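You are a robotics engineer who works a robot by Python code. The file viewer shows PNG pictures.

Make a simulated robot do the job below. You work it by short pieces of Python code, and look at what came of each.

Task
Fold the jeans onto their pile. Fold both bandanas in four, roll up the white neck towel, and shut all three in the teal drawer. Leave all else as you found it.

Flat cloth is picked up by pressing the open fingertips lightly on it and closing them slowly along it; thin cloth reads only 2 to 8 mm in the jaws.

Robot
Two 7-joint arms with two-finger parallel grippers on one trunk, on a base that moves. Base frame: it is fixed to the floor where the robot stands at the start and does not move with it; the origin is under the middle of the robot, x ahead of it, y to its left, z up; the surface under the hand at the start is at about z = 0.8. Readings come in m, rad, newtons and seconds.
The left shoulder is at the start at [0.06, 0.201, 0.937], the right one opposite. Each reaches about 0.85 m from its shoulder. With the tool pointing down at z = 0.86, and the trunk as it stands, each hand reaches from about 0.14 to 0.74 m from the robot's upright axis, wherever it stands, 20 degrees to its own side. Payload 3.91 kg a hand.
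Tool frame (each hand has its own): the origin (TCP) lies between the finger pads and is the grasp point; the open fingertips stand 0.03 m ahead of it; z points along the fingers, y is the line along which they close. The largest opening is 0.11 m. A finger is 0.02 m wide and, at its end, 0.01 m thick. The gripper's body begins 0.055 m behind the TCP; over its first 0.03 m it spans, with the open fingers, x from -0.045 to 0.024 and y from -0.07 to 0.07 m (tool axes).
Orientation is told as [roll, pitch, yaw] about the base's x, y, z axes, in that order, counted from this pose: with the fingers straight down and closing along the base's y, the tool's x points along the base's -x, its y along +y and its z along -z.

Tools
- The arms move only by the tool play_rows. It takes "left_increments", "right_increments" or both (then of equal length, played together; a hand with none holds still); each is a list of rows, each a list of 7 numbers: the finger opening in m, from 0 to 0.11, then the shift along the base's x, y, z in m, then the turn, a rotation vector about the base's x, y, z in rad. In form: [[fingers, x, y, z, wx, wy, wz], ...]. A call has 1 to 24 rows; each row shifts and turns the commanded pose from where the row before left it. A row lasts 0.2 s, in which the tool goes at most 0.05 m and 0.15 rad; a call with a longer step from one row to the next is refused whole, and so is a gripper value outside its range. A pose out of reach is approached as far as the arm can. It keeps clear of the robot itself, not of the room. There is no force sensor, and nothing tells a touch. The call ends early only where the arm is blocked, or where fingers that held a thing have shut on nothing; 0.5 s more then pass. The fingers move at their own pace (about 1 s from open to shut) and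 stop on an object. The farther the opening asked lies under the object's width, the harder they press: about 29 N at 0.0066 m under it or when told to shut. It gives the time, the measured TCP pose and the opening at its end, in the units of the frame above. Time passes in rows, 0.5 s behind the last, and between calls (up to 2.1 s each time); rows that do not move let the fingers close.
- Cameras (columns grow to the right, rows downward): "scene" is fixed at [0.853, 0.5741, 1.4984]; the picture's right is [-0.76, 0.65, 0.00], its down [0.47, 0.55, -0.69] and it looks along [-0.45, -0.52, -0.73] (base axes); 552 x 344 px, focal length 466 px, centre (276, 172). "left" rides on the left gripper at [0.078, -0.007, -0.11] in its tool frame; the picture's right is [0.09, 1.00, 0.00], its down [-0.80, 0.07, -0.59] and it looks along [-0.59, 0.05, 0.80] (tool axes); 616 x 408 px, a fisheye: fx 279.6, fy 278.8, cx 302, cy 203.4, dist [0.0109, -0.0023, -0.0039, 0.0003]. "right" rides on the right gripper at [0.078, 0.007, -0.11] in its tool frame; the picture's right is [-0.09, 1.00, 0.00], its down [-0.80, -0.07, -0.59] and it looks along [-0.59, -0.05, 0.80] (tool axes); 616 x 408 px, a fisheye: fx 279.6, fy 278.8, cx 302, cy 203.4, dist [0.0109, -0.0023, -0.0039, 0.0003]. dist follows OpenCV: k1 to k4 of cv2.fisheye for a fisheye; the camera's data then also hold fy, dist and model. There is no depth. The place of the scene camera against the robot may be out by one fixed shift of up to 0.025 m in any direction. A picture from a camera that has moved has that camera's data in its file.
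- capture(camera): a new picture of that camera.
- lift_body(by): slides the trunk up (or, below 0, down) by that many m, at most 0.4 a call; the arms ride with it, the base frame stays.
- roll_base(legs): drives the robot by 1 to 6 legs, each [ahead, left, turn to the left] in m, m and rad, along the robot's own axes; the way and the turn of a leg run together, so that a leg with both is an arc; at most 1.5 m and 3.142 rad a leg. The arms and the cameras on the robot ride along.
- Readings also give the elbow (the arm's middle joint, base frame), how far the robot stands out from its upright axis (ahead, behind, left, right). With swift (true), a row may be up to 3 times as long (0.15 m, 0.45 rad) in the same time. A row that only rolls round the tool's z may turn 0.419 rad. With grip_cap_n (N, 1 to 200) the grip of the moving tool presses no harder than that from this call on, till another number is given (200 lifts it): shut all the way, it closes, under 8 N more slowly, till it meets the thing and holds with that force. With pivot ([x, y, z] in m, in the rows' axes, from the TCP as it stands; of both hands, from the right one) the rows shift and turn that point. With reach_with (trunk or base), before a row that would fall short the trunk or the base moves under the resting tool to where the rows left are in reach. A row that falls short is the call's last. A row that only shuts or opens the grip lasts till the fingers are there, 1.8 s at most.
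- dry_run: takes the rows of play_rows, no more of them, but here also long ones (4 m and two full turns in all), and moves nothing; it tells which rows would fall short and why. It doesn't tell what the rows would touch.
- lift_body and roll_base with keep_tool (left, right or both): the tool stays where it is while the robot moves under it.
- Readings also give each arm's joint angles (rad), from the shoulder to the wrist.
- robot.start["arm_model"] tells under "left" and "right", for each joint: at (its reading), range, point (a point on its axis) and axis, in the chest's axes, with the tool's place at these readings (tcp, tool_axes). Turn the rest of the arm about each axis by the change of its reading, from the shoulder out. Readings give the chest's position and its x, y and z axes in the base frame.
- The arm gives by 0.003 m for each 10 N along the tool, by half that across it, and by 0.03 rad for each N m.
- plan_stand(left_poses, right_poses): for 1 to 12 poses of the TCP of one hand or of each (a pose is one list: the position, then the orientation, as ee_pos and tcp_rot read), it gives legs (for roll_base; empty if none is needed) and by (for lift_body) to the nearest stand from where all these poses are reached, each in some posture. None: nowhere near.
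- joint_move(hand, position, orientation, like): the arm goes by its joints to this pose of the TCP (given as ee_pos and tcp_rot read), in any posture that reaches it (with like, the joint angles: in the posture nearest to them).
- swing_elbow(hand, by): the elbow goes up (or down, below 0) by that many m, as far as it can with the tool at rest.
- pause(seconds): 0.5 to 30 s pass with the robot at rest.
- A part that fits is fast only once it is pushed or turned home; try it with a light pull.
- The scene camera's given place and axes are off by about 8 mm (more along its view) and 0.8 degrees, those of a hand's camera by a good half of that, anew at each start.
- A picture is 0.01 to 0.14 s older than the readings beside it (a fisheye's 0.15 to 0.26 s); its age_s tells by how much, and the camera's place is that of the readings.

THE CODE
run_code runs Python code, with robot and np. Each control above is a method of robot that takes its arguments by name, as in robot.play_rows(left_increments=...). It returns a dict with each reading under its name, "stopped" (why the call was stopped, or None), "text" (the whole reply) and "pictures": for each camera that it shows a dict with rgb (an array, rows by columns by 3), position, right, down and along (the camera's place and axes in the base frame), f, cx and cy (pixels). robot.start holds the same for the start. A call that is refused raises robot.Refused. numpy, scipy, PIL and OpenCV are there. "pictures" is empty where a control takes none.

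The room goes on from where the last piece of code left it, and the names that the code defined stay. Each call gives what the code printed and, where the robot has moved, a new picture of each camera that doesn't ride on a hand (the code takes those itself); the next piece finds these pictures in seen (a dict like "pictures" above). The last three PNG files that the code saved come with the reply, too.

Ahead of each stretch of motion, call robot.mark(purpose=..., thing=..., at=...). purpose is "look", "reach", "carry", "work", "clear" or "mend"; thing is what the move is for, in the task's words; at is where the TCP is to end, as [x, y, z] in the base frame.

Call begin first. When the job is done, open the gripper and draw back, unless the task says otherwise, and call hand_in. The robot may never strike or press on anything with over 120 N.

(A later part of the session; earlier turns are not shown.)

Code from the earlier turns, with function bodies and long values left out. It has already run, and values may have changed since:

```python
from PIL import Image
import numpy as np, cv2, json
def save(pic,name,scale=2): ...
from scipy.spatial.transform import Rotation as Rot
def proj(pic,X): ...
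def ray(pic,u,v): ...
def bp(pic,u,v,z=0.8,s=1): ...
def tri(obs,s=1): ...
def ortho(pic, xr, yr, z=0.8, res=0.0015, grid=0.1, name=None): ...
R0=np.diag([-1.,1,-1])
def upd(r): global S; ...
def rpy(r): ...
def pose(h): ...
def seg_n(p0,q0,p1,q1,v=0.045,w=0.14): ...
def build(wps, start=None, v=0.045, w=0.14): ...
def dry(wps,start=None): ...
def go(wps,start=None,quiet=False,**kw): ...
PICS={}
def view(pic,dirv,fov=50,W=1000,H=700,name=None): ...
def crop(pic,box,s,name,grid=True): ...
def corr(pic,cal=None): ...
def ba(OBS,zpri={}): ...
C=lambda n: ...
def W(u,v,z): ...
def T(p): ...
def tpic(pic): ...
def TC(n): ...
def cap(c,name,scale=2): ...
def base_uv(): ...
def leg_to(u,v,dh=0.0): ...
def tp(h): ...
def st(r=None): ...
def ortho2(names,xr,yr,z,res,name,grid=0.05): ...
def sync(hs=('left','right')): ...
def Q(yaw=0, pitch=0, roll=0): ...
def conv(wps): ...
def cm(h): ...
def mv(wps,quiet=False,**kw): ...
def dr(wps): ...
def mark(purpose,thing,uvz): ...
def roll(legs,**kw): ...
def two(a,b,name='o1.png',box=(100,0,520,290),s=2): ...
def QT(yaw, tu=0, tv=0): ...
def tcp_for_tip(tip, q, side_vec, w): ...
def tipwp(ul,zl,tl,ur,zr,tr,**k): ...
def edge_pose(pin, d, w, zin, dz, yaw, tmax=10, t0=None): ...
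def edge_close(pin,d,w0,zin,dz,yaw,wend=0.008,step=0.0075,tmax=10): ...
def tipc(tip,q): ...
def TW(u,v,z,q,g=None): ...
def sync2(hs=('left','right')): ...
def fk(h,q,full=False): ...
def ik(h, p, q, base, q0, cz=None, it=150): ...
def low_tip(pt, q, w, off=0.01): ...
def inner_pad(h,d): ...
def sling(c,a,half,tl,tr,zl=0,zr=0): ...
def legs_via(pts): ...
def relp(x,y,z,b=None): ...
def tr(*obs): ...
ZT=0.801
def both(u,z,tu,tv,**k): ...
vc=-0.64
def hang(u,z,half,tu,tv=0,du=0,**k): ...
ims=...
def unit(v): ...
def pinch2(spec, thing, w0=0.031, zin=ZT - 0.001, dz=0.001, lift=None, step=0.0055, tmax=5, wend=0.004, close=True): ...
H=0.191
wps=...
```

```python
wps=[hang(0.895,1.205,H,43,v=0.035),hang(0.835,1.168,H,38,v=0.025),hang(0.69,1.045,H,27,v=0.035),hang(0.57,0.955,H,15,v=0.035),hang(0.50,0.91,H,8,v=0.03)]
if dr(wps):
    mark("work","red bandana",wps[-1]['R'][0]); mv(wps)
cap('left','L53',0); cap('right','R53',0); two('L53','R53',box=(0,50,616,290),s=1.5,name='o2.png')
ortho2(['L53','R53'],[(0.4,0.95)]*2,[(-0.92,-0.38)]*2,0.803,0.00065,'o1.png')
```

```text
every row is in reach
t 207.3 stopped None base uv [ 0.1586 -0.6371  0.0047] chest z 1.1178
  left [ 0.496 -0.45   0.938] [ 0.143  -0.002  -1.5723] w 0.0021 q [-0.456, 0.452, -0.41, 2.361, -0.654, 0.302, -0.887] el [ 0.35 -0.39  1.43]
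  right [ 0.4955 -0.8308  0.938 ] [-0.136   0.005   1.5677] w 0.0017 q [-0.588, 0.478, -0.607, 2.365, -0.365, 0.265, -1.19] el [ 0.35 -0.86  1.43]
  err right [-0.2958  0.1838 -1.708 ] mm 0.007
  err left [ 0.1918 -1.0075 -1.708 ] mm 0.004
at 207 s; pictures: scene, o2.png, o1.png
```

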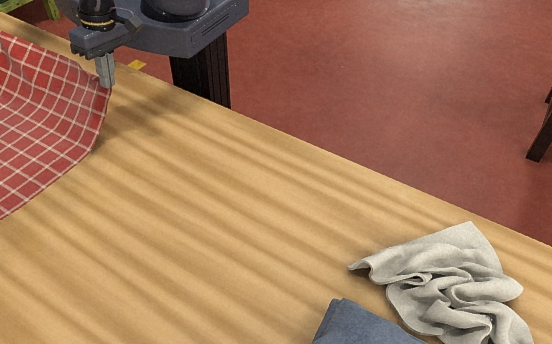

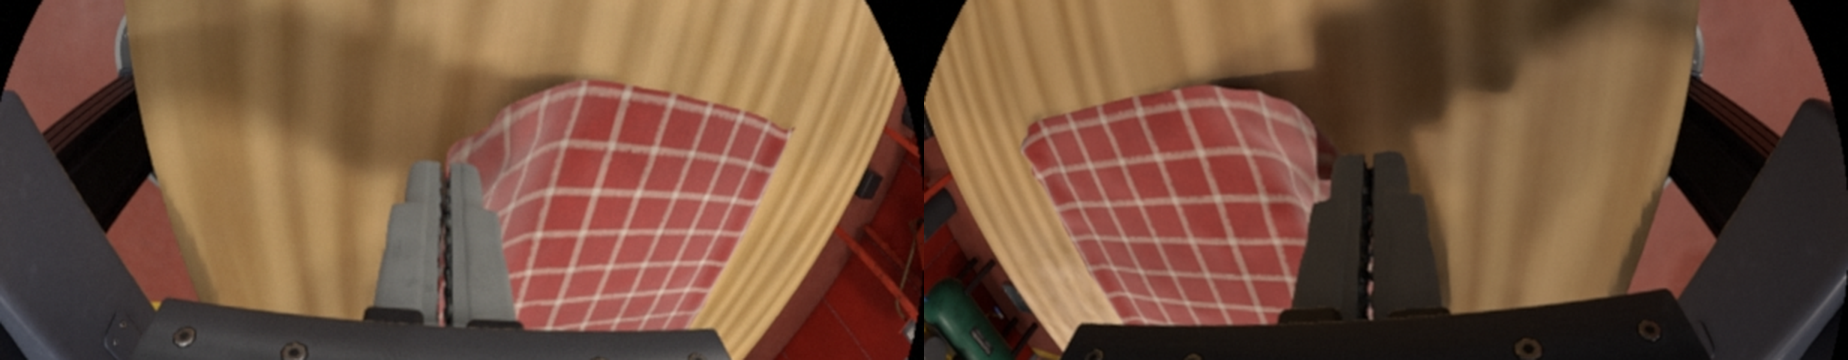

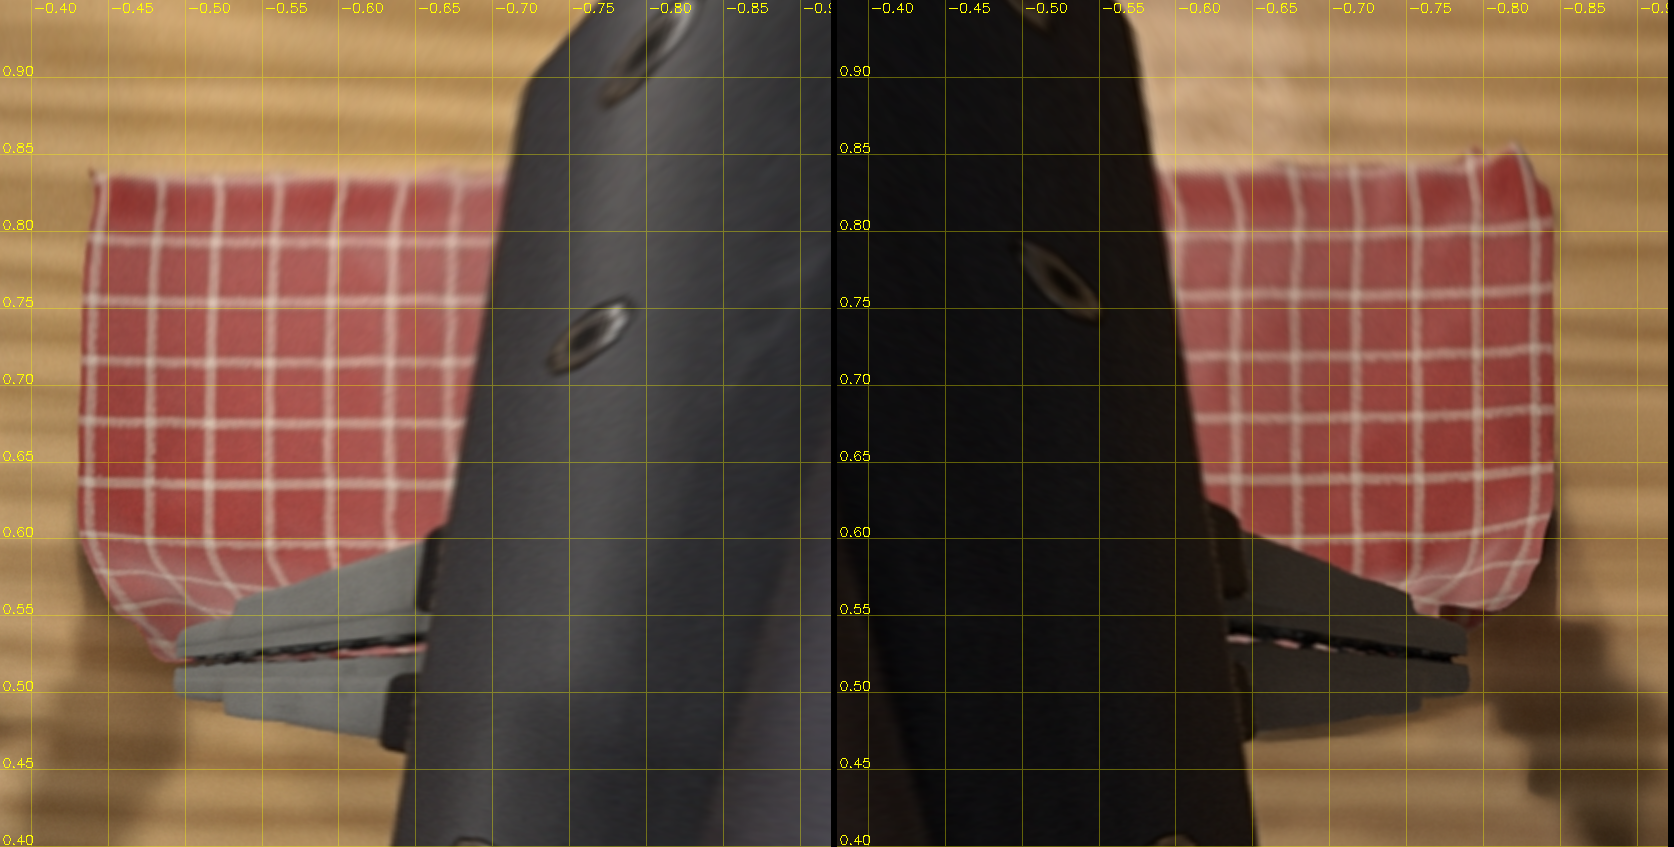

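```python
wps=[hang(0.56,0.94,H,6,v=0.035),hang(0.66,0.945,H,2,v=0.035),hang(0.74,0.90,H,-2,v=0.035),hang(0.79,0.85,H,-4,v=0.03),hang(0.811,0.815,H,-5,v=0.02)]
if dr(wps):
    mark("work","red bandana",wps[-1]['R'][0]); mv(wps)
cap('left','L54',0); cap('right','R54',0); two('L54','R54')
```

```text
every row is in reach
t 210.7 stopped None base uv [ 0.1586 -0.6371  0.0047] chest z 1.1184
  left [ 0.8134 -0.4502  0.843 ] [-0.085  -0.003  -1.5723] w 0.0021 q [-0.009, 1.363, -0.068, 0.677, -0.3, 1.201, -1.445] el [ 0.55 -0.41  1.18]
  right [ 0.8135 -0.8309  0.8428] [0.089  0.     1.5717] w 0.0017 q [-0.056, 1.365, -0.278, 0.682, -0.084, 1.189, -1.532] el [ 0.55 -0.84  1.19]
  err right [-0.1098  0.1416 -2.0858] mm 0.002
  err left [-0.1924 -1.1719 -1.8858] mm 0.004
at 211 s; pictures: scene, o1.png
```

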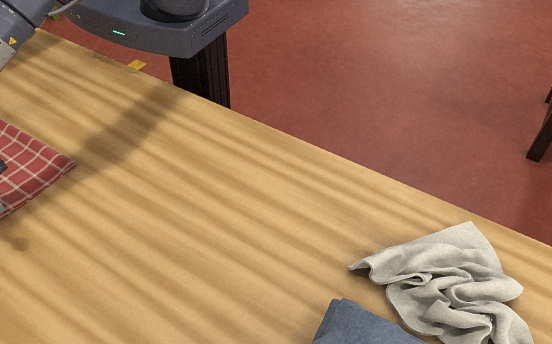

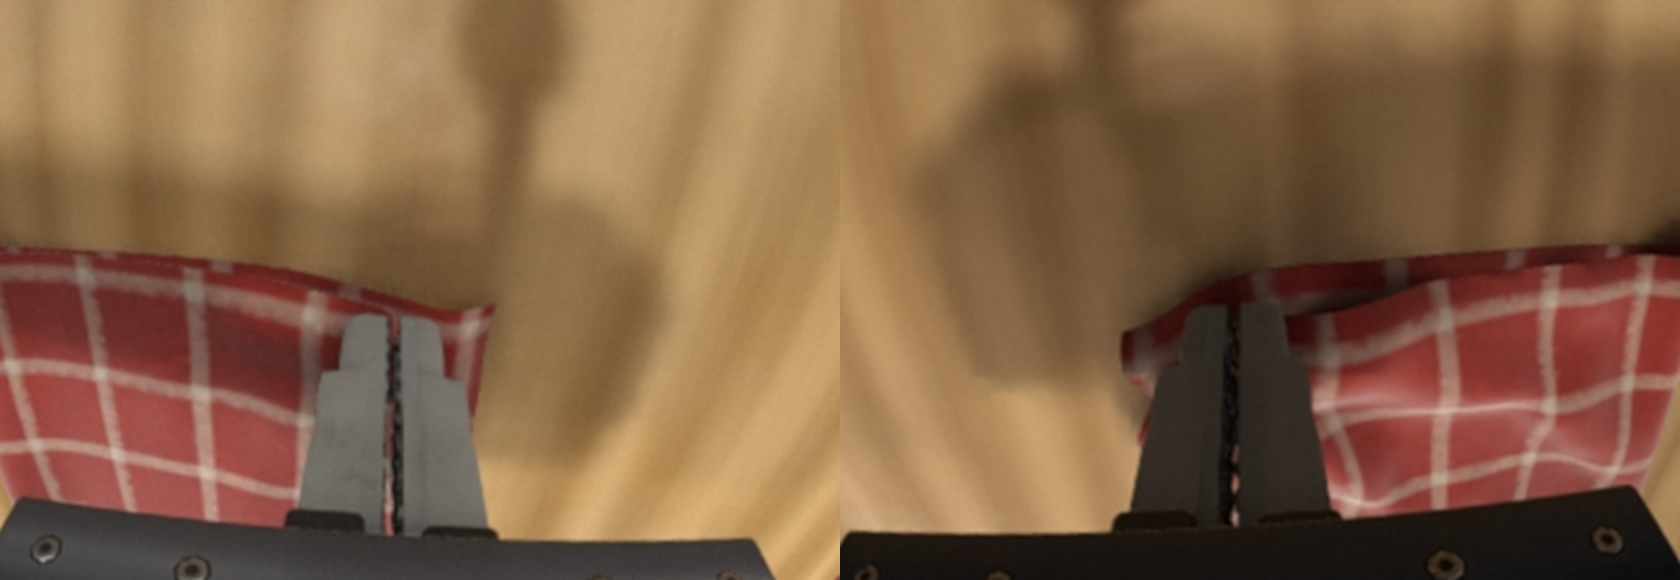

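```python
mark("clear","red bandana",[0.83,-0.83,0.90])
a,b=QT(-90,0),QT(90,0)
mv([dict(L=(tipc([0.826,vc+H,0.811],a),a,0.035),R=(tipc([0.826,vc-H,0.811],b),b,0.035),n=4,ramp=True),dict(L=(tipc([0.83,vc+H,0.87],a),),R=(tipc([0.83,vc-H,0.87],b),),n=3)],quiet=True)
wps=[dict(L=([0.70,-0.62,0.97],QT(-45,8)),R=([0.83,-0.84,0.95],QT(40,0))),dict(L=([0.625,-0.825,0.94],QT(0,14),0.033),R=([0.815,-0.83,0.94],QT(0,0),0.033))]
if dr(wps):
    mark("reach","red bandana",wps[-1]['R'][0]); mv(wps)
cap('left','L55',2); cap('right','R55',2)
ortho2(['L55','R55'],[(0.58,0.90)]*2,[(-0.92,-0.38)]*2,0.804,0.00065,'o1.png')
```

```text
every row is in reach
t 217.9 stopped None base uv [ 0.1586 -0.6371  0.0047] chest z 1.1173
  left [ 0.6234 -0.8264  0.938 ] [ 0.007  -0.248   0.0007] w 0.0347 q [-0.553, 1.258, 0.482, 1.25, -1.075, 1.075, 1.419] el [ 0.49 -0.56  1.27]
  right [ 0.8147 -0.8298  0.9372] [ 0.002   0.005  -0.0043] w 0.0319 q [-0.234, 1.183, -0.557, 0.841, 0.176, 1.185, -0.058] el [ 0.52 -0.81  1.26]
  err right [-0.2854  0.2076 -2.8   ] mm 0.007
  err left [-1.5833 -1.4427 -2.    ] mm 0.008
at 218 s; pictures: scene, L55.png, R55.png, o1.png
```

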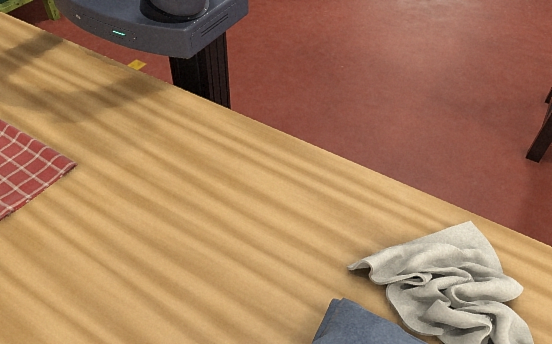

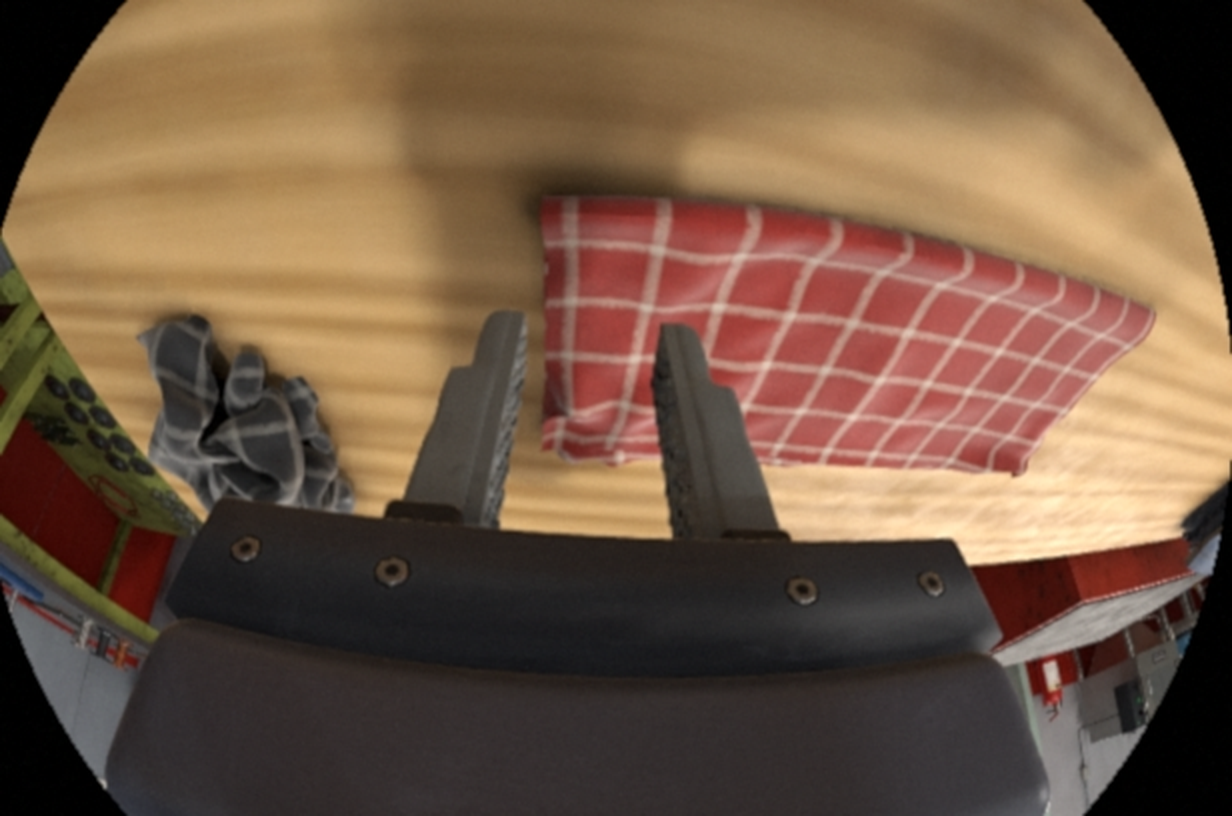

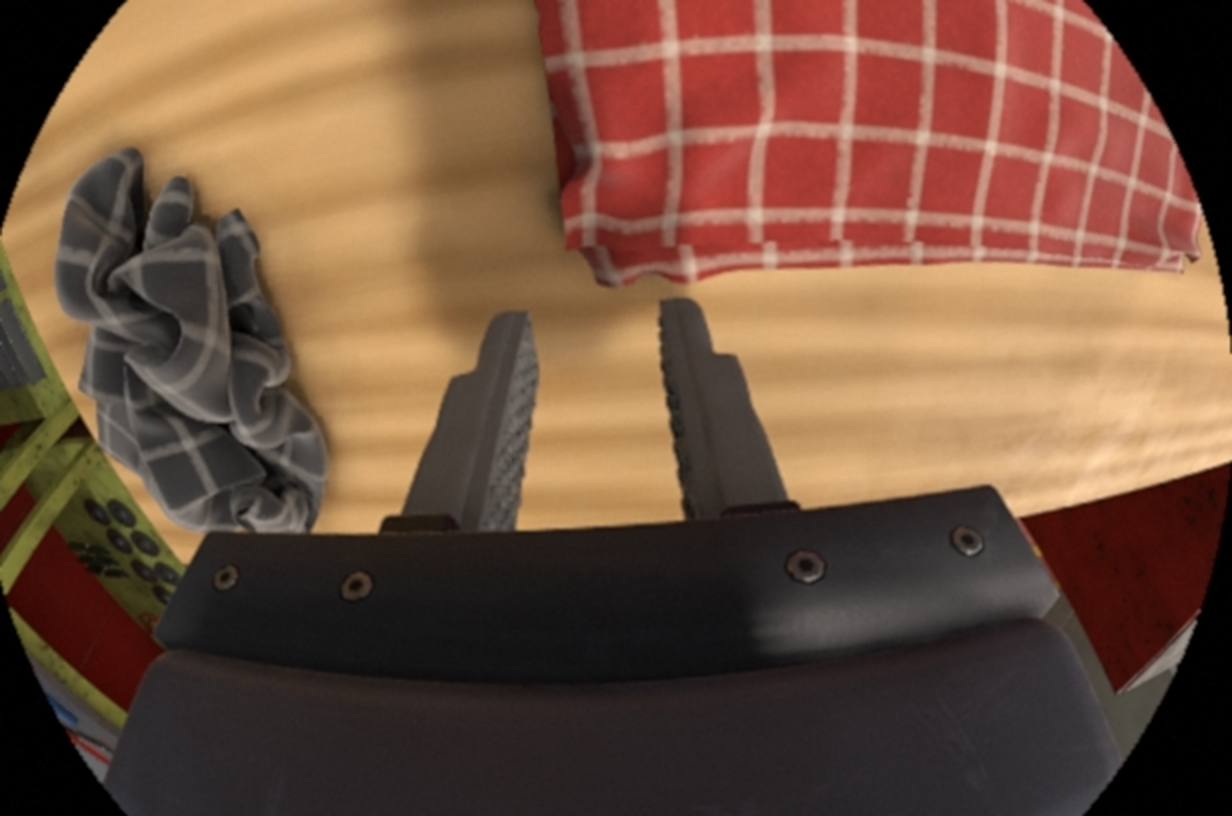

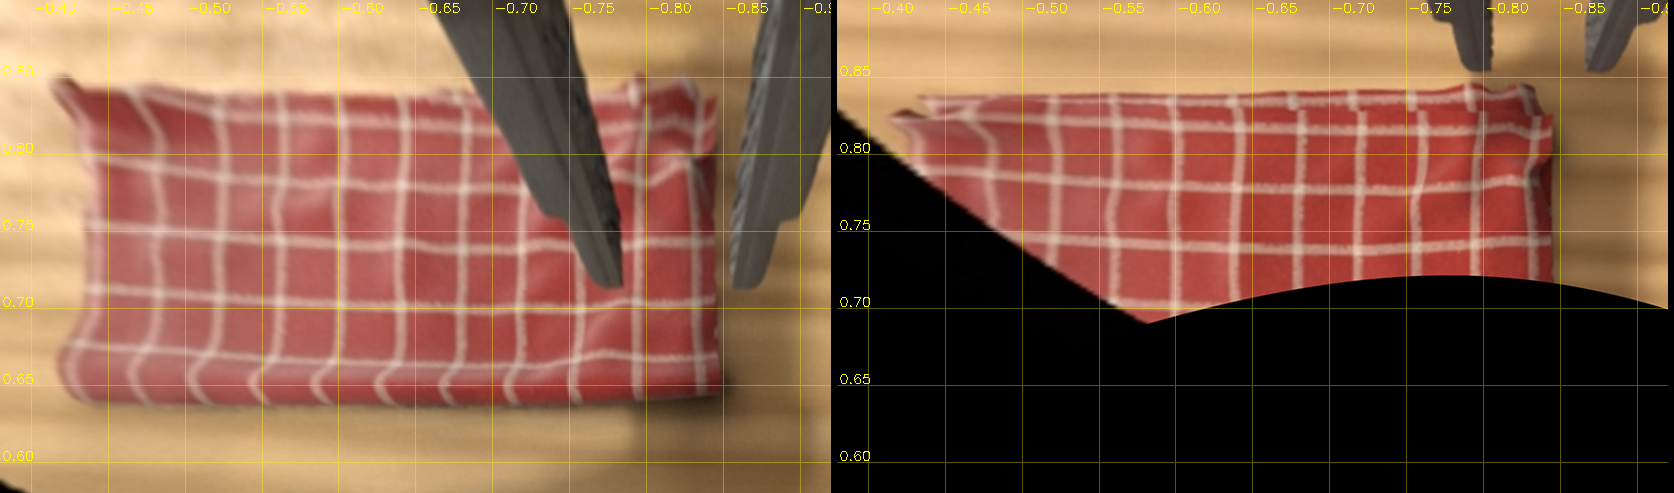

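```python
def edge_pose(pin,d,w,zin,dz,yaw,tmax=10,t0=None,lean=None):
    t=min(tmax,np.degrees(np.arcsin(min(1,dz/(w+0.004))))) if t0 is None else t0
    q=QT(yaw,t*d[0],t*d[1]); zz=zin
    if lean is not None:
        q=Rot.from_rotvec(np.radians([lean[1],-lean[0],0]))*q; zz=zin+0.0095*np.sin(np.radians(np.hypot(*lean)))
    M=q.as_matrix()@R0; y=M[:,1]*np.sign(M[:2,1]@np.array(d))
    return np.array([pin[0],pin[1],zz])-0.03*M[:,2]-(w/2)*y,q
def edge_close(pin,d,w0,zin,dz,yaw,wend=0.008,step=0.0075,tmax=10,lean=None):
    out=[]; n=int(np.ceil(w0/step))
    for i in range(1,n+1):
        w=w0*(1-i/n); p,q=edge_pose(pin,d,max(w,wend),zin,dz,yaw,tmax,lean=lean); out.append((p,q,w))
    return out
def pinch2(spec,thing,w0=0.031,zin=ZT-0.001,dz=0.001,lift=None,step=0.0055,tmax=5,wend=0.004,close=True,lean={},hover=0.022):
    P0={k:edge_pose(pin,unit(d),w0,zin,dz,yaw,tmax,lean=lean.get(k)) for k,(pin,d,yaw) in spec.items()}
    CL={k:edge_close(pin,unit(d),w0,zin+0.0003,dz,yaw,wend=wend,step=step,tmax=tmax,lean=lean.get(k)) for k,(pin,d,yaw) in spec.items()}
    k0=list(spec)[0]
    w1=[{k:(p+[0,0,hover],q,w0) for k,(p,q) in P0.items()},dict({k:(p,q) for k,(p,q) in P0.items()},n=3)]
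    w2=[{k:CL[k][i] for k in spec} for i in range(len(CL[k0]))]+[dict({k:CL[k][-1] for k in spec},n=2)]
    if lift is not None: w2.append(dict({k:(CL[k][-1][0]+lift,) for k in spec},n=3))
    if not dr(w1+w2[-1:]): return
    mark("reach",thing,P0[k0][0]); mv(w1)
    if close:
        mark("work",thing,CL[k0][-1][0]); mv(w2)
    return w2
sync2()
pinch2({'L':((0.654,-0.817),(0,1),0),'R':((0.816,-0.816),(0,1),0)},"red bandana",w0=0.034,zin=ZT+0.0002,dz=0.002,tmax=7,wend=0.005,lean={'L':(17,0)},lift=[0,0.012,0.06])
cap('left','L56',0); cap('right','R56',0); two('L56','R56')
```

```text
every row is in reach
t 219.3 stopped None base uv [ 0.1586 -0.6371  0.0047] chest z 1.118
  left [ 0.6456 -0.8354  0.8325] [ 0.047  -0.297  -0.0033] w 0.0344 q [-0.571, 1.504, 0.382, 1.091, -1.19, 0.967, 1.466] el [ 0.5 -0.6  1.2]
  right [ 0.8155 -0.8347  0.8316] [ 0.052  -0.002   0.0037] w 0.0349 q [-0.119, 1.353, -0.494, 0.801, 0.213, 1.025, -0.11] el [ 0.55 -0.82  1.2 ]
  err right [-0.532  -0.1444  1.3363] mm 0.004
  err left [0.1092 0.1528 0.7287] mm 0.007
t 227.6 stopped None base uv [ 0.1586 -0.6371  0.0047] chest z 1.1176
  left [ 0.6454 -0.8106  0.8921] [ 0.117  -0.295   0.0007] w 0.0023 q [-0.579, 1.36, 0.384, 1.175, -1.126, 1.084, 1.438] el [ 0.5  -0.58  1.25]
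  right [ 0.816  -0.8105  0.8909] [0.124  0.     0.0027] w 0.0017 q [-0.175, 1.246, -0.494, 0.841, 0.269, 1.107, -0.117] el [ 0.54 -0.82  1.24]
  err right [ 0.0313 -0.3429 -0.0717] mm 0.003
  err left [ 0.0372  0.5293 -0.3615] mm 0.005
at 228 s; pictures: scene, o1.png
```

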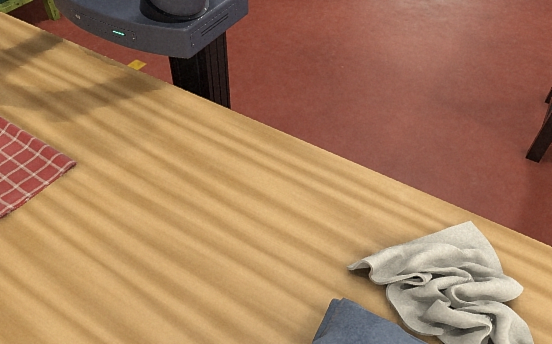

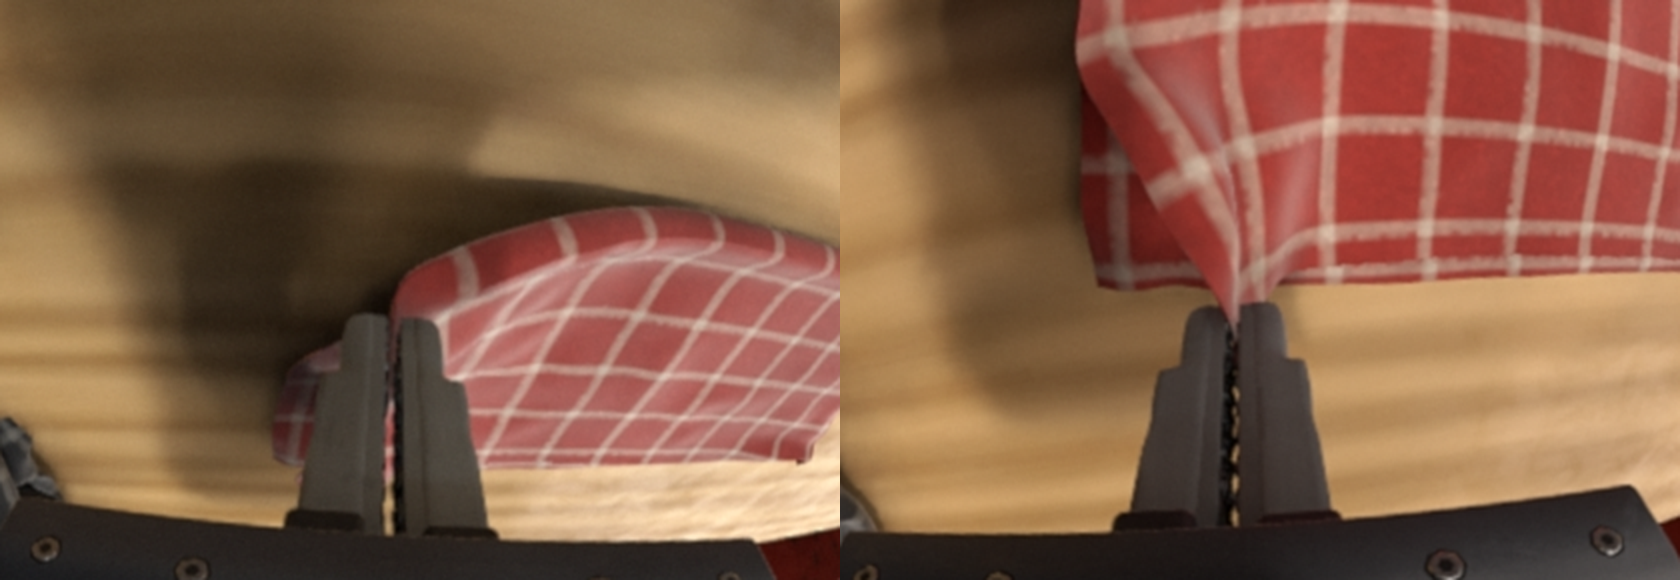

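```python
mark("mend","red bandana",[0.816,-0.835,0.832])
qn=QT(0,26,3)
mv([dict(L=TW(0.654,-0.817,0.815,qn),R=TW(0.816,-0.818,0.809,QT(0,0,5)),v=0.025),dict(R=(tipc([0.816,-0.835,0.809],QT(0,0,5)),None,0.037),n=3,ramp=True),dict(R=(tipc([0.818,-0.836,0.835],QT(0,0,5)),),n=2)])
cap('right','R57',2)
ortho(TC('R57'),(0.74,0.90),(-0.90,-0.74),z=0.802,res=0.00022,grid=0.02,name='o1.png');
```

```text
t 230.2 stopped None base uv [ 0.1586 -0.6371  0.0047] chest z 1.1172
  left [ 0.6425 -0.8177  0.8417] [ 0.051  -0.447  -0.0173] w 0.0023 q [-0.623, 1.417, 0.274, 1.281, -1.347, 0.869, 1.703] el [ 0.49 -0.6   1.23]
  right [ 0.8177 -0.8386  0.8646] [0.091  0.002  0.0037] w 0.037 q [-0.122, 1.288, -0.497, 0.812, 0.243, 1.084, -0.141] el [ 0.54 -0.83  1.22]
  err right [-0.285  -0.0235 -0.2858] mm 0.006
  err left [ 1.6021  0.7841 -0.2241] mm 0.01
at 230 s; pictures: scene, R57.png, o1.png
```

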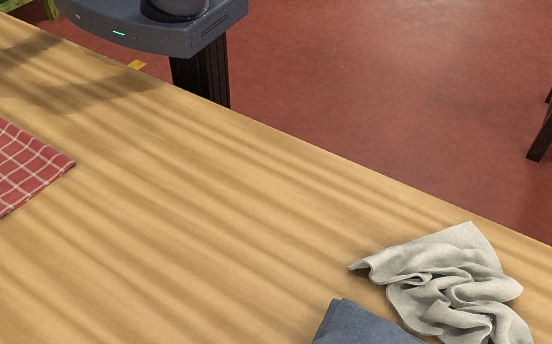

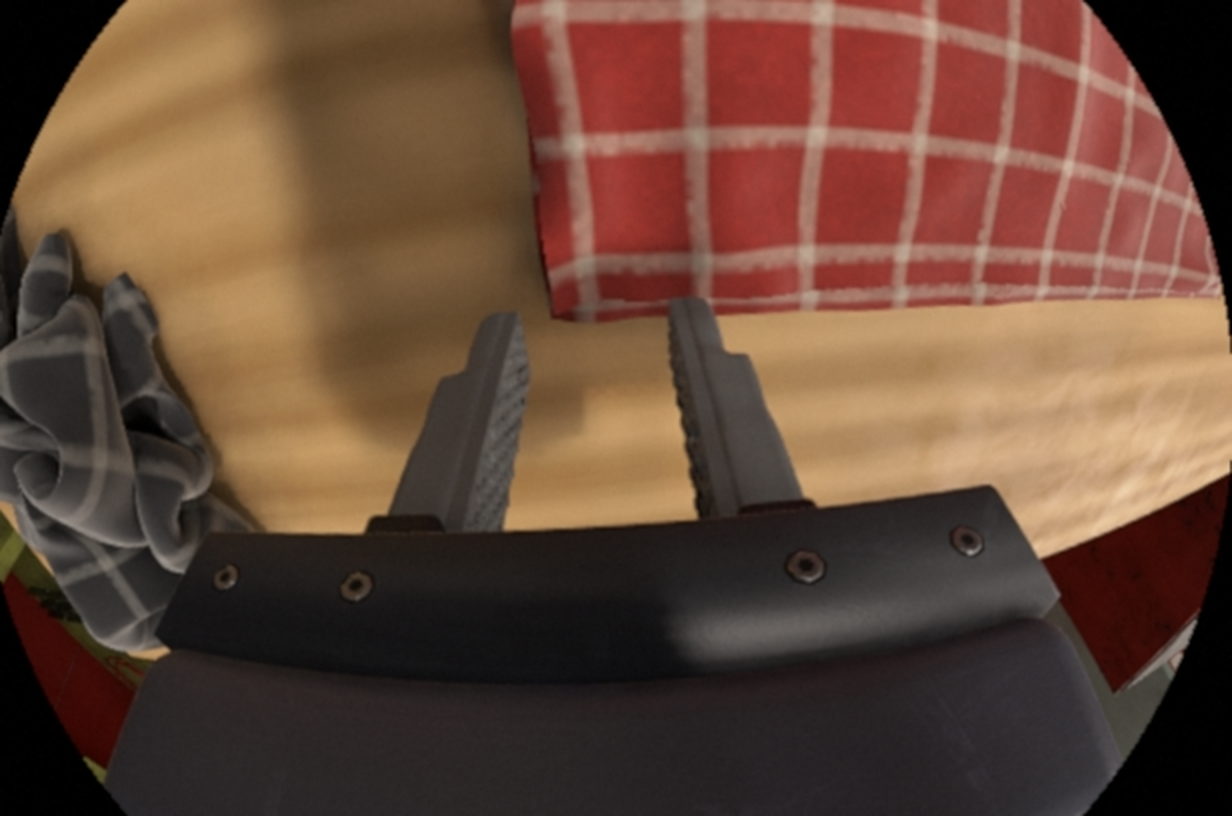

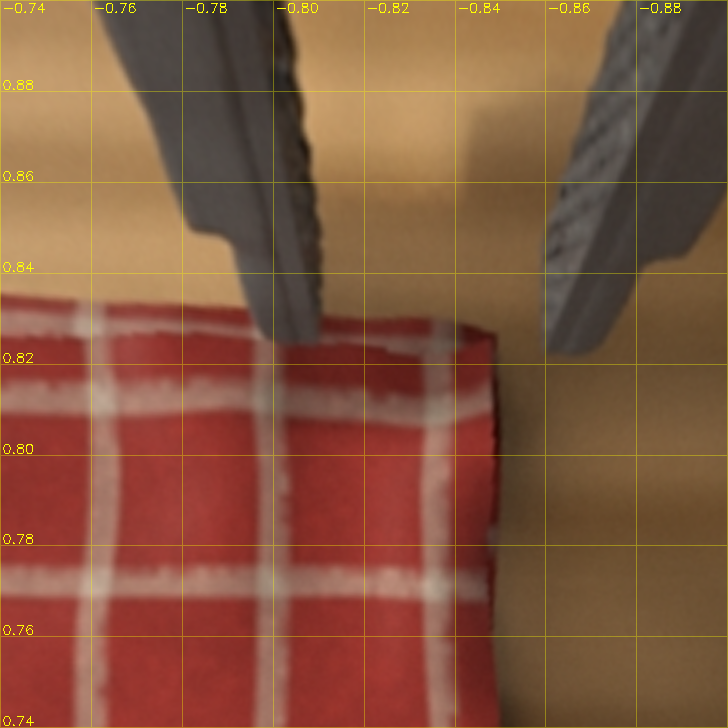

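```python
w2=pinch2({'R':((0.812,-0.818),(0,1),0)},"red bandana",w0=0.037,zin=0.8015,dz=0.0034,tmax=12,wend=0.006,step=0.0047,hover=0.012)
mv([dict(L=TW(0.654,-0.806,0.86,qn),R=TW(0.812,-0.806,0.86,QT(0,4,3)),n=3)])
cap('left','L58',0); cap('right','R58',0); two('L58','R58')
```

```text
every row is in reach
t 231.4 stopped None base uv [ 0.1586 -0.6371  0.0047] chest z 1.1174
  left [ 0.6421 -0.8176  0.842 ] [ 0.051  -0.449  -0.0173] w 0.0023 q [-0.623, 1.417, 0.274, 1.281, -1.347, 0.869, 1.703] el [ 0.49 -0.6   1.23]
  right [ 0.812  -0.8383  0.8325] [ 0.082  -0.004   0.0037] w 0.0367 q [-0.108, 1.332, -0.489, 0.831, 0.243, 1.012, -0.145] el [ 0.55 -0.83  1.2 ]
  err right [0.0254 0.6453 2.6375] mm 0.006
t 238.3 stopped None base uv [ 0.1586 -0.6371  0.0047] chest z 1.1173
  left [ 0.6424 -0.8177  0.8419] [ 0.051  -0.449  -0.0173] w 0.0023 q [-0.623, 1.417, 0.274, 1.281, -1.347, 0.869, 1.703] el [ 0.49 -0.6   1.23]
  right [ 0.812  -0.8265  0.8323] [ 0.211  -0.003   0.0027] w 0.0048 q [-0.052, 1.318, -0.408, 0.824, 0.298, 1.026, -0.208] el [ 0.55 -0.85  1.2 ]
  err right [0.0196 0.6254 1.7793] mm 0.004
t 239.7 stopped None base uv [ 0.1586 -0.6371  0.0047] chest z 1.1172
  left [ 0.642  -0.8061  0.8863] [ 0.051  -0.449  -0.0153] w 0.0023 q [-0.616, 1.3, 0.295, 1.356, -1.302, 0.902, 1.663] el [ 0.48 -0.58  1.27]
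  right [ 0.8095 -0.8074  0.8899] [ 0.052  -0.07    0.0027] w 0.0021 q [-0.241, 1.201, -0.511, 0.983, 0.213, 0.956, -0.077] el [ 0.53 -0.81  1.26]
  err right [-0.4313  0.1741  0.0142] mm 0.004
  err left [ 1.1531  1.4567 -0.6241] mm 0.008
at 240 s; pictures: scene, o1.png
```

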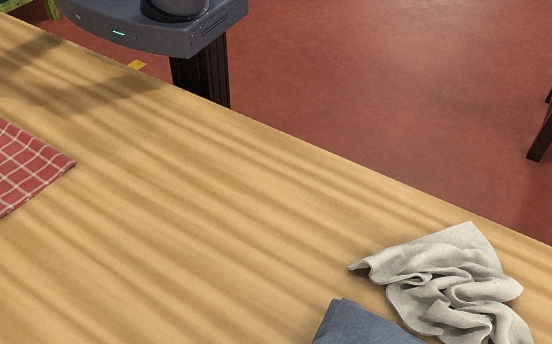

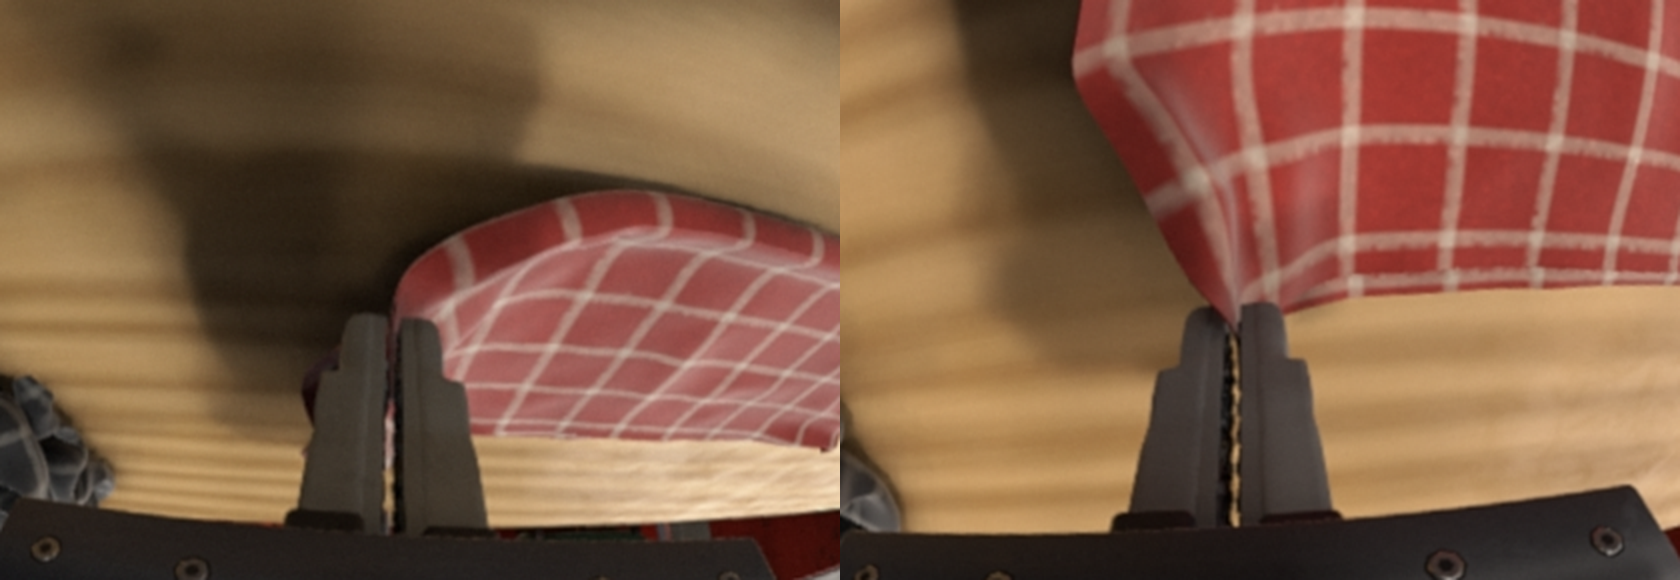

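```python
def f2(v,z,tv,tl,tr_,ul=0.653,ur=0.815,**k): return dict(L=TW(ul,v,z,QT(0,tl,tv)),R=TW(ur,v,z,QT(0,tr_,tv)),**k)
mark("work","red bandana",[0.81,-0.445,0.84])
mv([f2(-0.80,0.888,-8,28,8)],quiet=True)
roll([[0,0.29,0]])
wps=[f2(-0.483,0.855,-32,30,14,v=0.02),f2(-0.465,0.818,-48,30,17,v=0.02)]
if dr(wps): mv(wps)
cap('left','L59',0); cap('right','R59',0); two('L59','R59',box=(0,0,616,300),s=1.5)
```

```text
t 242.8 stopped None base uv [ 0.1588 -0.3438  0.0027] chest z 1.1177
  left [ 0.6389 -0.507   0.9134] [-0.152  -0.485   0.0307] w 0.0023 q [-0.553, 1.161, 0.295, 1.552, -1.452, 0.7, 1.829] el [ 0.48 -0.25  1.3 ]
  right [ 0.8094 -0.5074  0.9172] [-0.141  -0.136   0.0097] w 0.0021 q [-0.408, 1.201, -0.646, 1.04, 0.113, 0.915, 0.073] el [ 0.51 -0.47  1.27]
Traceback (most recent call last):
  File "code81", line 6, in <module>
    wps=[f2(-0.483,0.855,-32,30,14,v=0.02),f2(-0.465,0.818,-48,30,17,v=0.02)]
         ~~^^^^^^^^^^^^^^^^^^^^^^^^^^^^^^^
TypeError: f2() got multiple values for argument 'v'
at 243 s; pictures: scene
```

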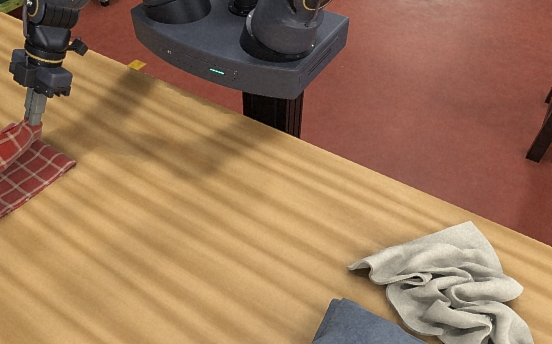

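```python
def f2(vv,z,tv,tl,tr_,ul=0.653,ur=0.815,**k): return dict(L=TW(ul,vv,z,QT(0,tl,tv)),R=TW(ur,vv,z,QT(0,tr_,tv)),**k)
wps=[f2(-0.483,0.855,-32,30,14,v=0.02),f2(-0.465,0.818,-48,30,17,v=0.02)]
if dr(wps): mv(wps)
cap('left','L59',0); cap('right','R59',0); two('L59','R59',box=(0,0,616,300),s=1.5)
```

```text
every row is in reach
t 245.4 stopped None base uv [ 0.1589 -0.3437  0.0027] chest z 1.117
  left [ 0.6409 -0.4407  0.8346] [-0.909  -0.462   0.2237] w 0.0023 q [0.457, 1.59, 0.824, 1.817, -2.852, 0.468, 2.215] el [ 0.52 -0.01  1.06]
  right [ 0.8072 -0.4406  0.8379] [-0.866  -0.257   0.1227] w 0.0021 q [-0.649, 1.789, -1.021, 0.703, -0.127, 1.136, 0.642] el [ 0.48 -0.33  1.12]
  err right [-0.0553  2.4103  0.9885] mm 0.008
  err left [1.1986 3.0888 0.0873] mm 0.005
at 246 s; pictures: scene, o1.png
```

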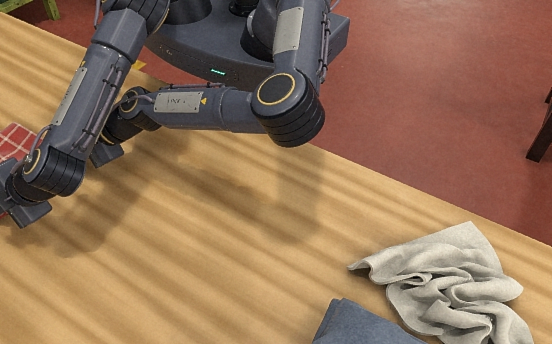

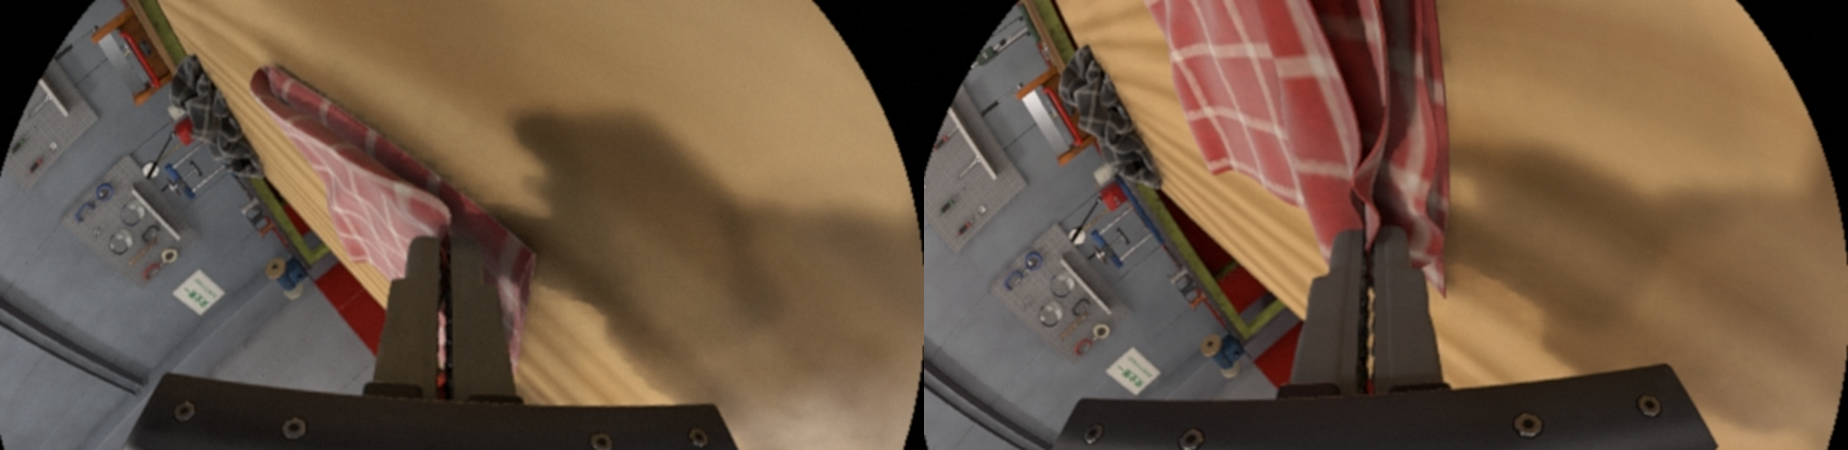

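```python
mark("clear","red bandana",[0.76,-0.50,1.0])
w1=f2(-0.463,0.824,-45,29,17,n=3,ramp=True); w1['L']=(*w1['L'][:2],0.028); w1['R']=(*w1['R'][:2],0.028)
wps=[w1,f2(-0.425,0.83,-36,27,17,n=3),f2(-0.41,0.89,-22,22,14),dict(L=([0.58,-0.22,1.05],QT(0,5,0)),R=([0.66,-0.56,1.05],QT(0,0,0)))]
if dr(wps): mv(wps)
cap('right','R60',2); cap('left','L60',0)
ortho2(['R60','L60'],[(0.58,0.90)]*2,[(-0.72,-0.36)]*2,0.806,0.0005,'o1.png')
```

```text
every row is in reach
t 249.7 stopped None base uv [ 0.1589 -0.3437  0.0027] chest z 1.1174
  left [ 0.5808 -0.2191  1.0494] [-0.007  -0.087  -0.0013] w 0.0283 q [0.374, 0.56, 0.918, 1.911, -0.878, 1.154, 0.955] el [0.39 0.02 1.36]
  right [ 0.6603 -0.5593  1.0509] [-0.002   0.007   0.0027] w 0.0281 q [-0.579, 0.642, -0.744, 1.562, 0.077, 1.063, -0.091] el [ 0.39 -0.54  1.41]
  err right [0.294  0.6872 0.9   ] mm 0.008
  err left [ 0.8447  0.8655 -0.6   ] mm 0.007
at 250 s; pictures: scene, R60.png, o1.png
```

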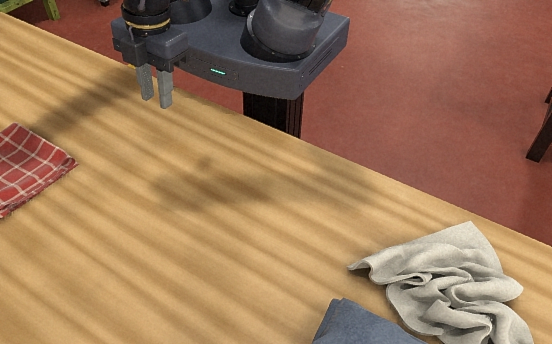

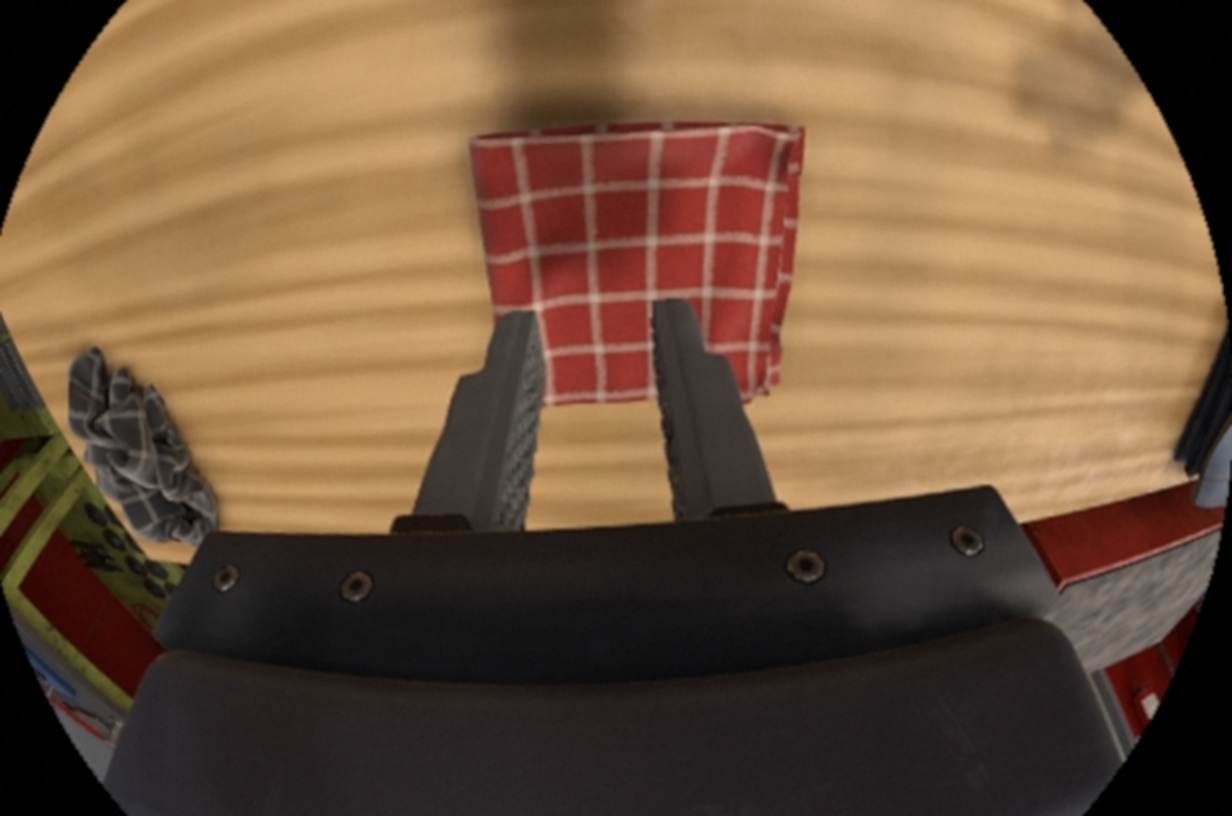

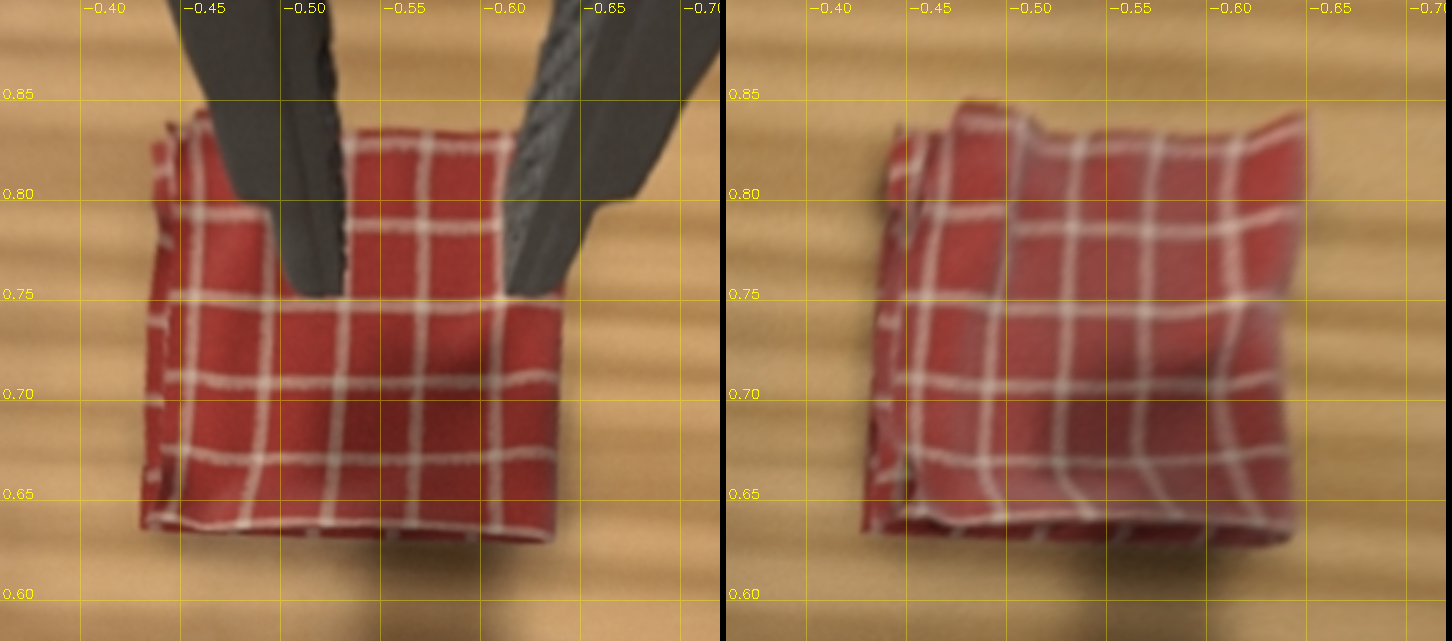

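```python
def bright(im,g=0.6): return (255*(im/255.)**g).astype(np.uint8)
ims=[bright(ortho(TC(n),(0.68,1.03),(-1.26,-0.94),z=0.812,res=0.00055,grid=0.05)) for n in('R15','R22','R35')]
Image.fromarray(np.hstack(ims)).save('o1.png')
def cropb(n,box,s,name,g=0.6):
    p=dict(PICS[n]); p['rgb']=bright(np.asarray(p['rgb']),g); crop(p,box,s,name)
cropb('R35',(30,55,190,220),6,'o2.png'); cropb('R15',(70,35,215,235),5,'o3.png')
```

```text
at 250 s; pictures: o1.png, o2.png, o3.png
```

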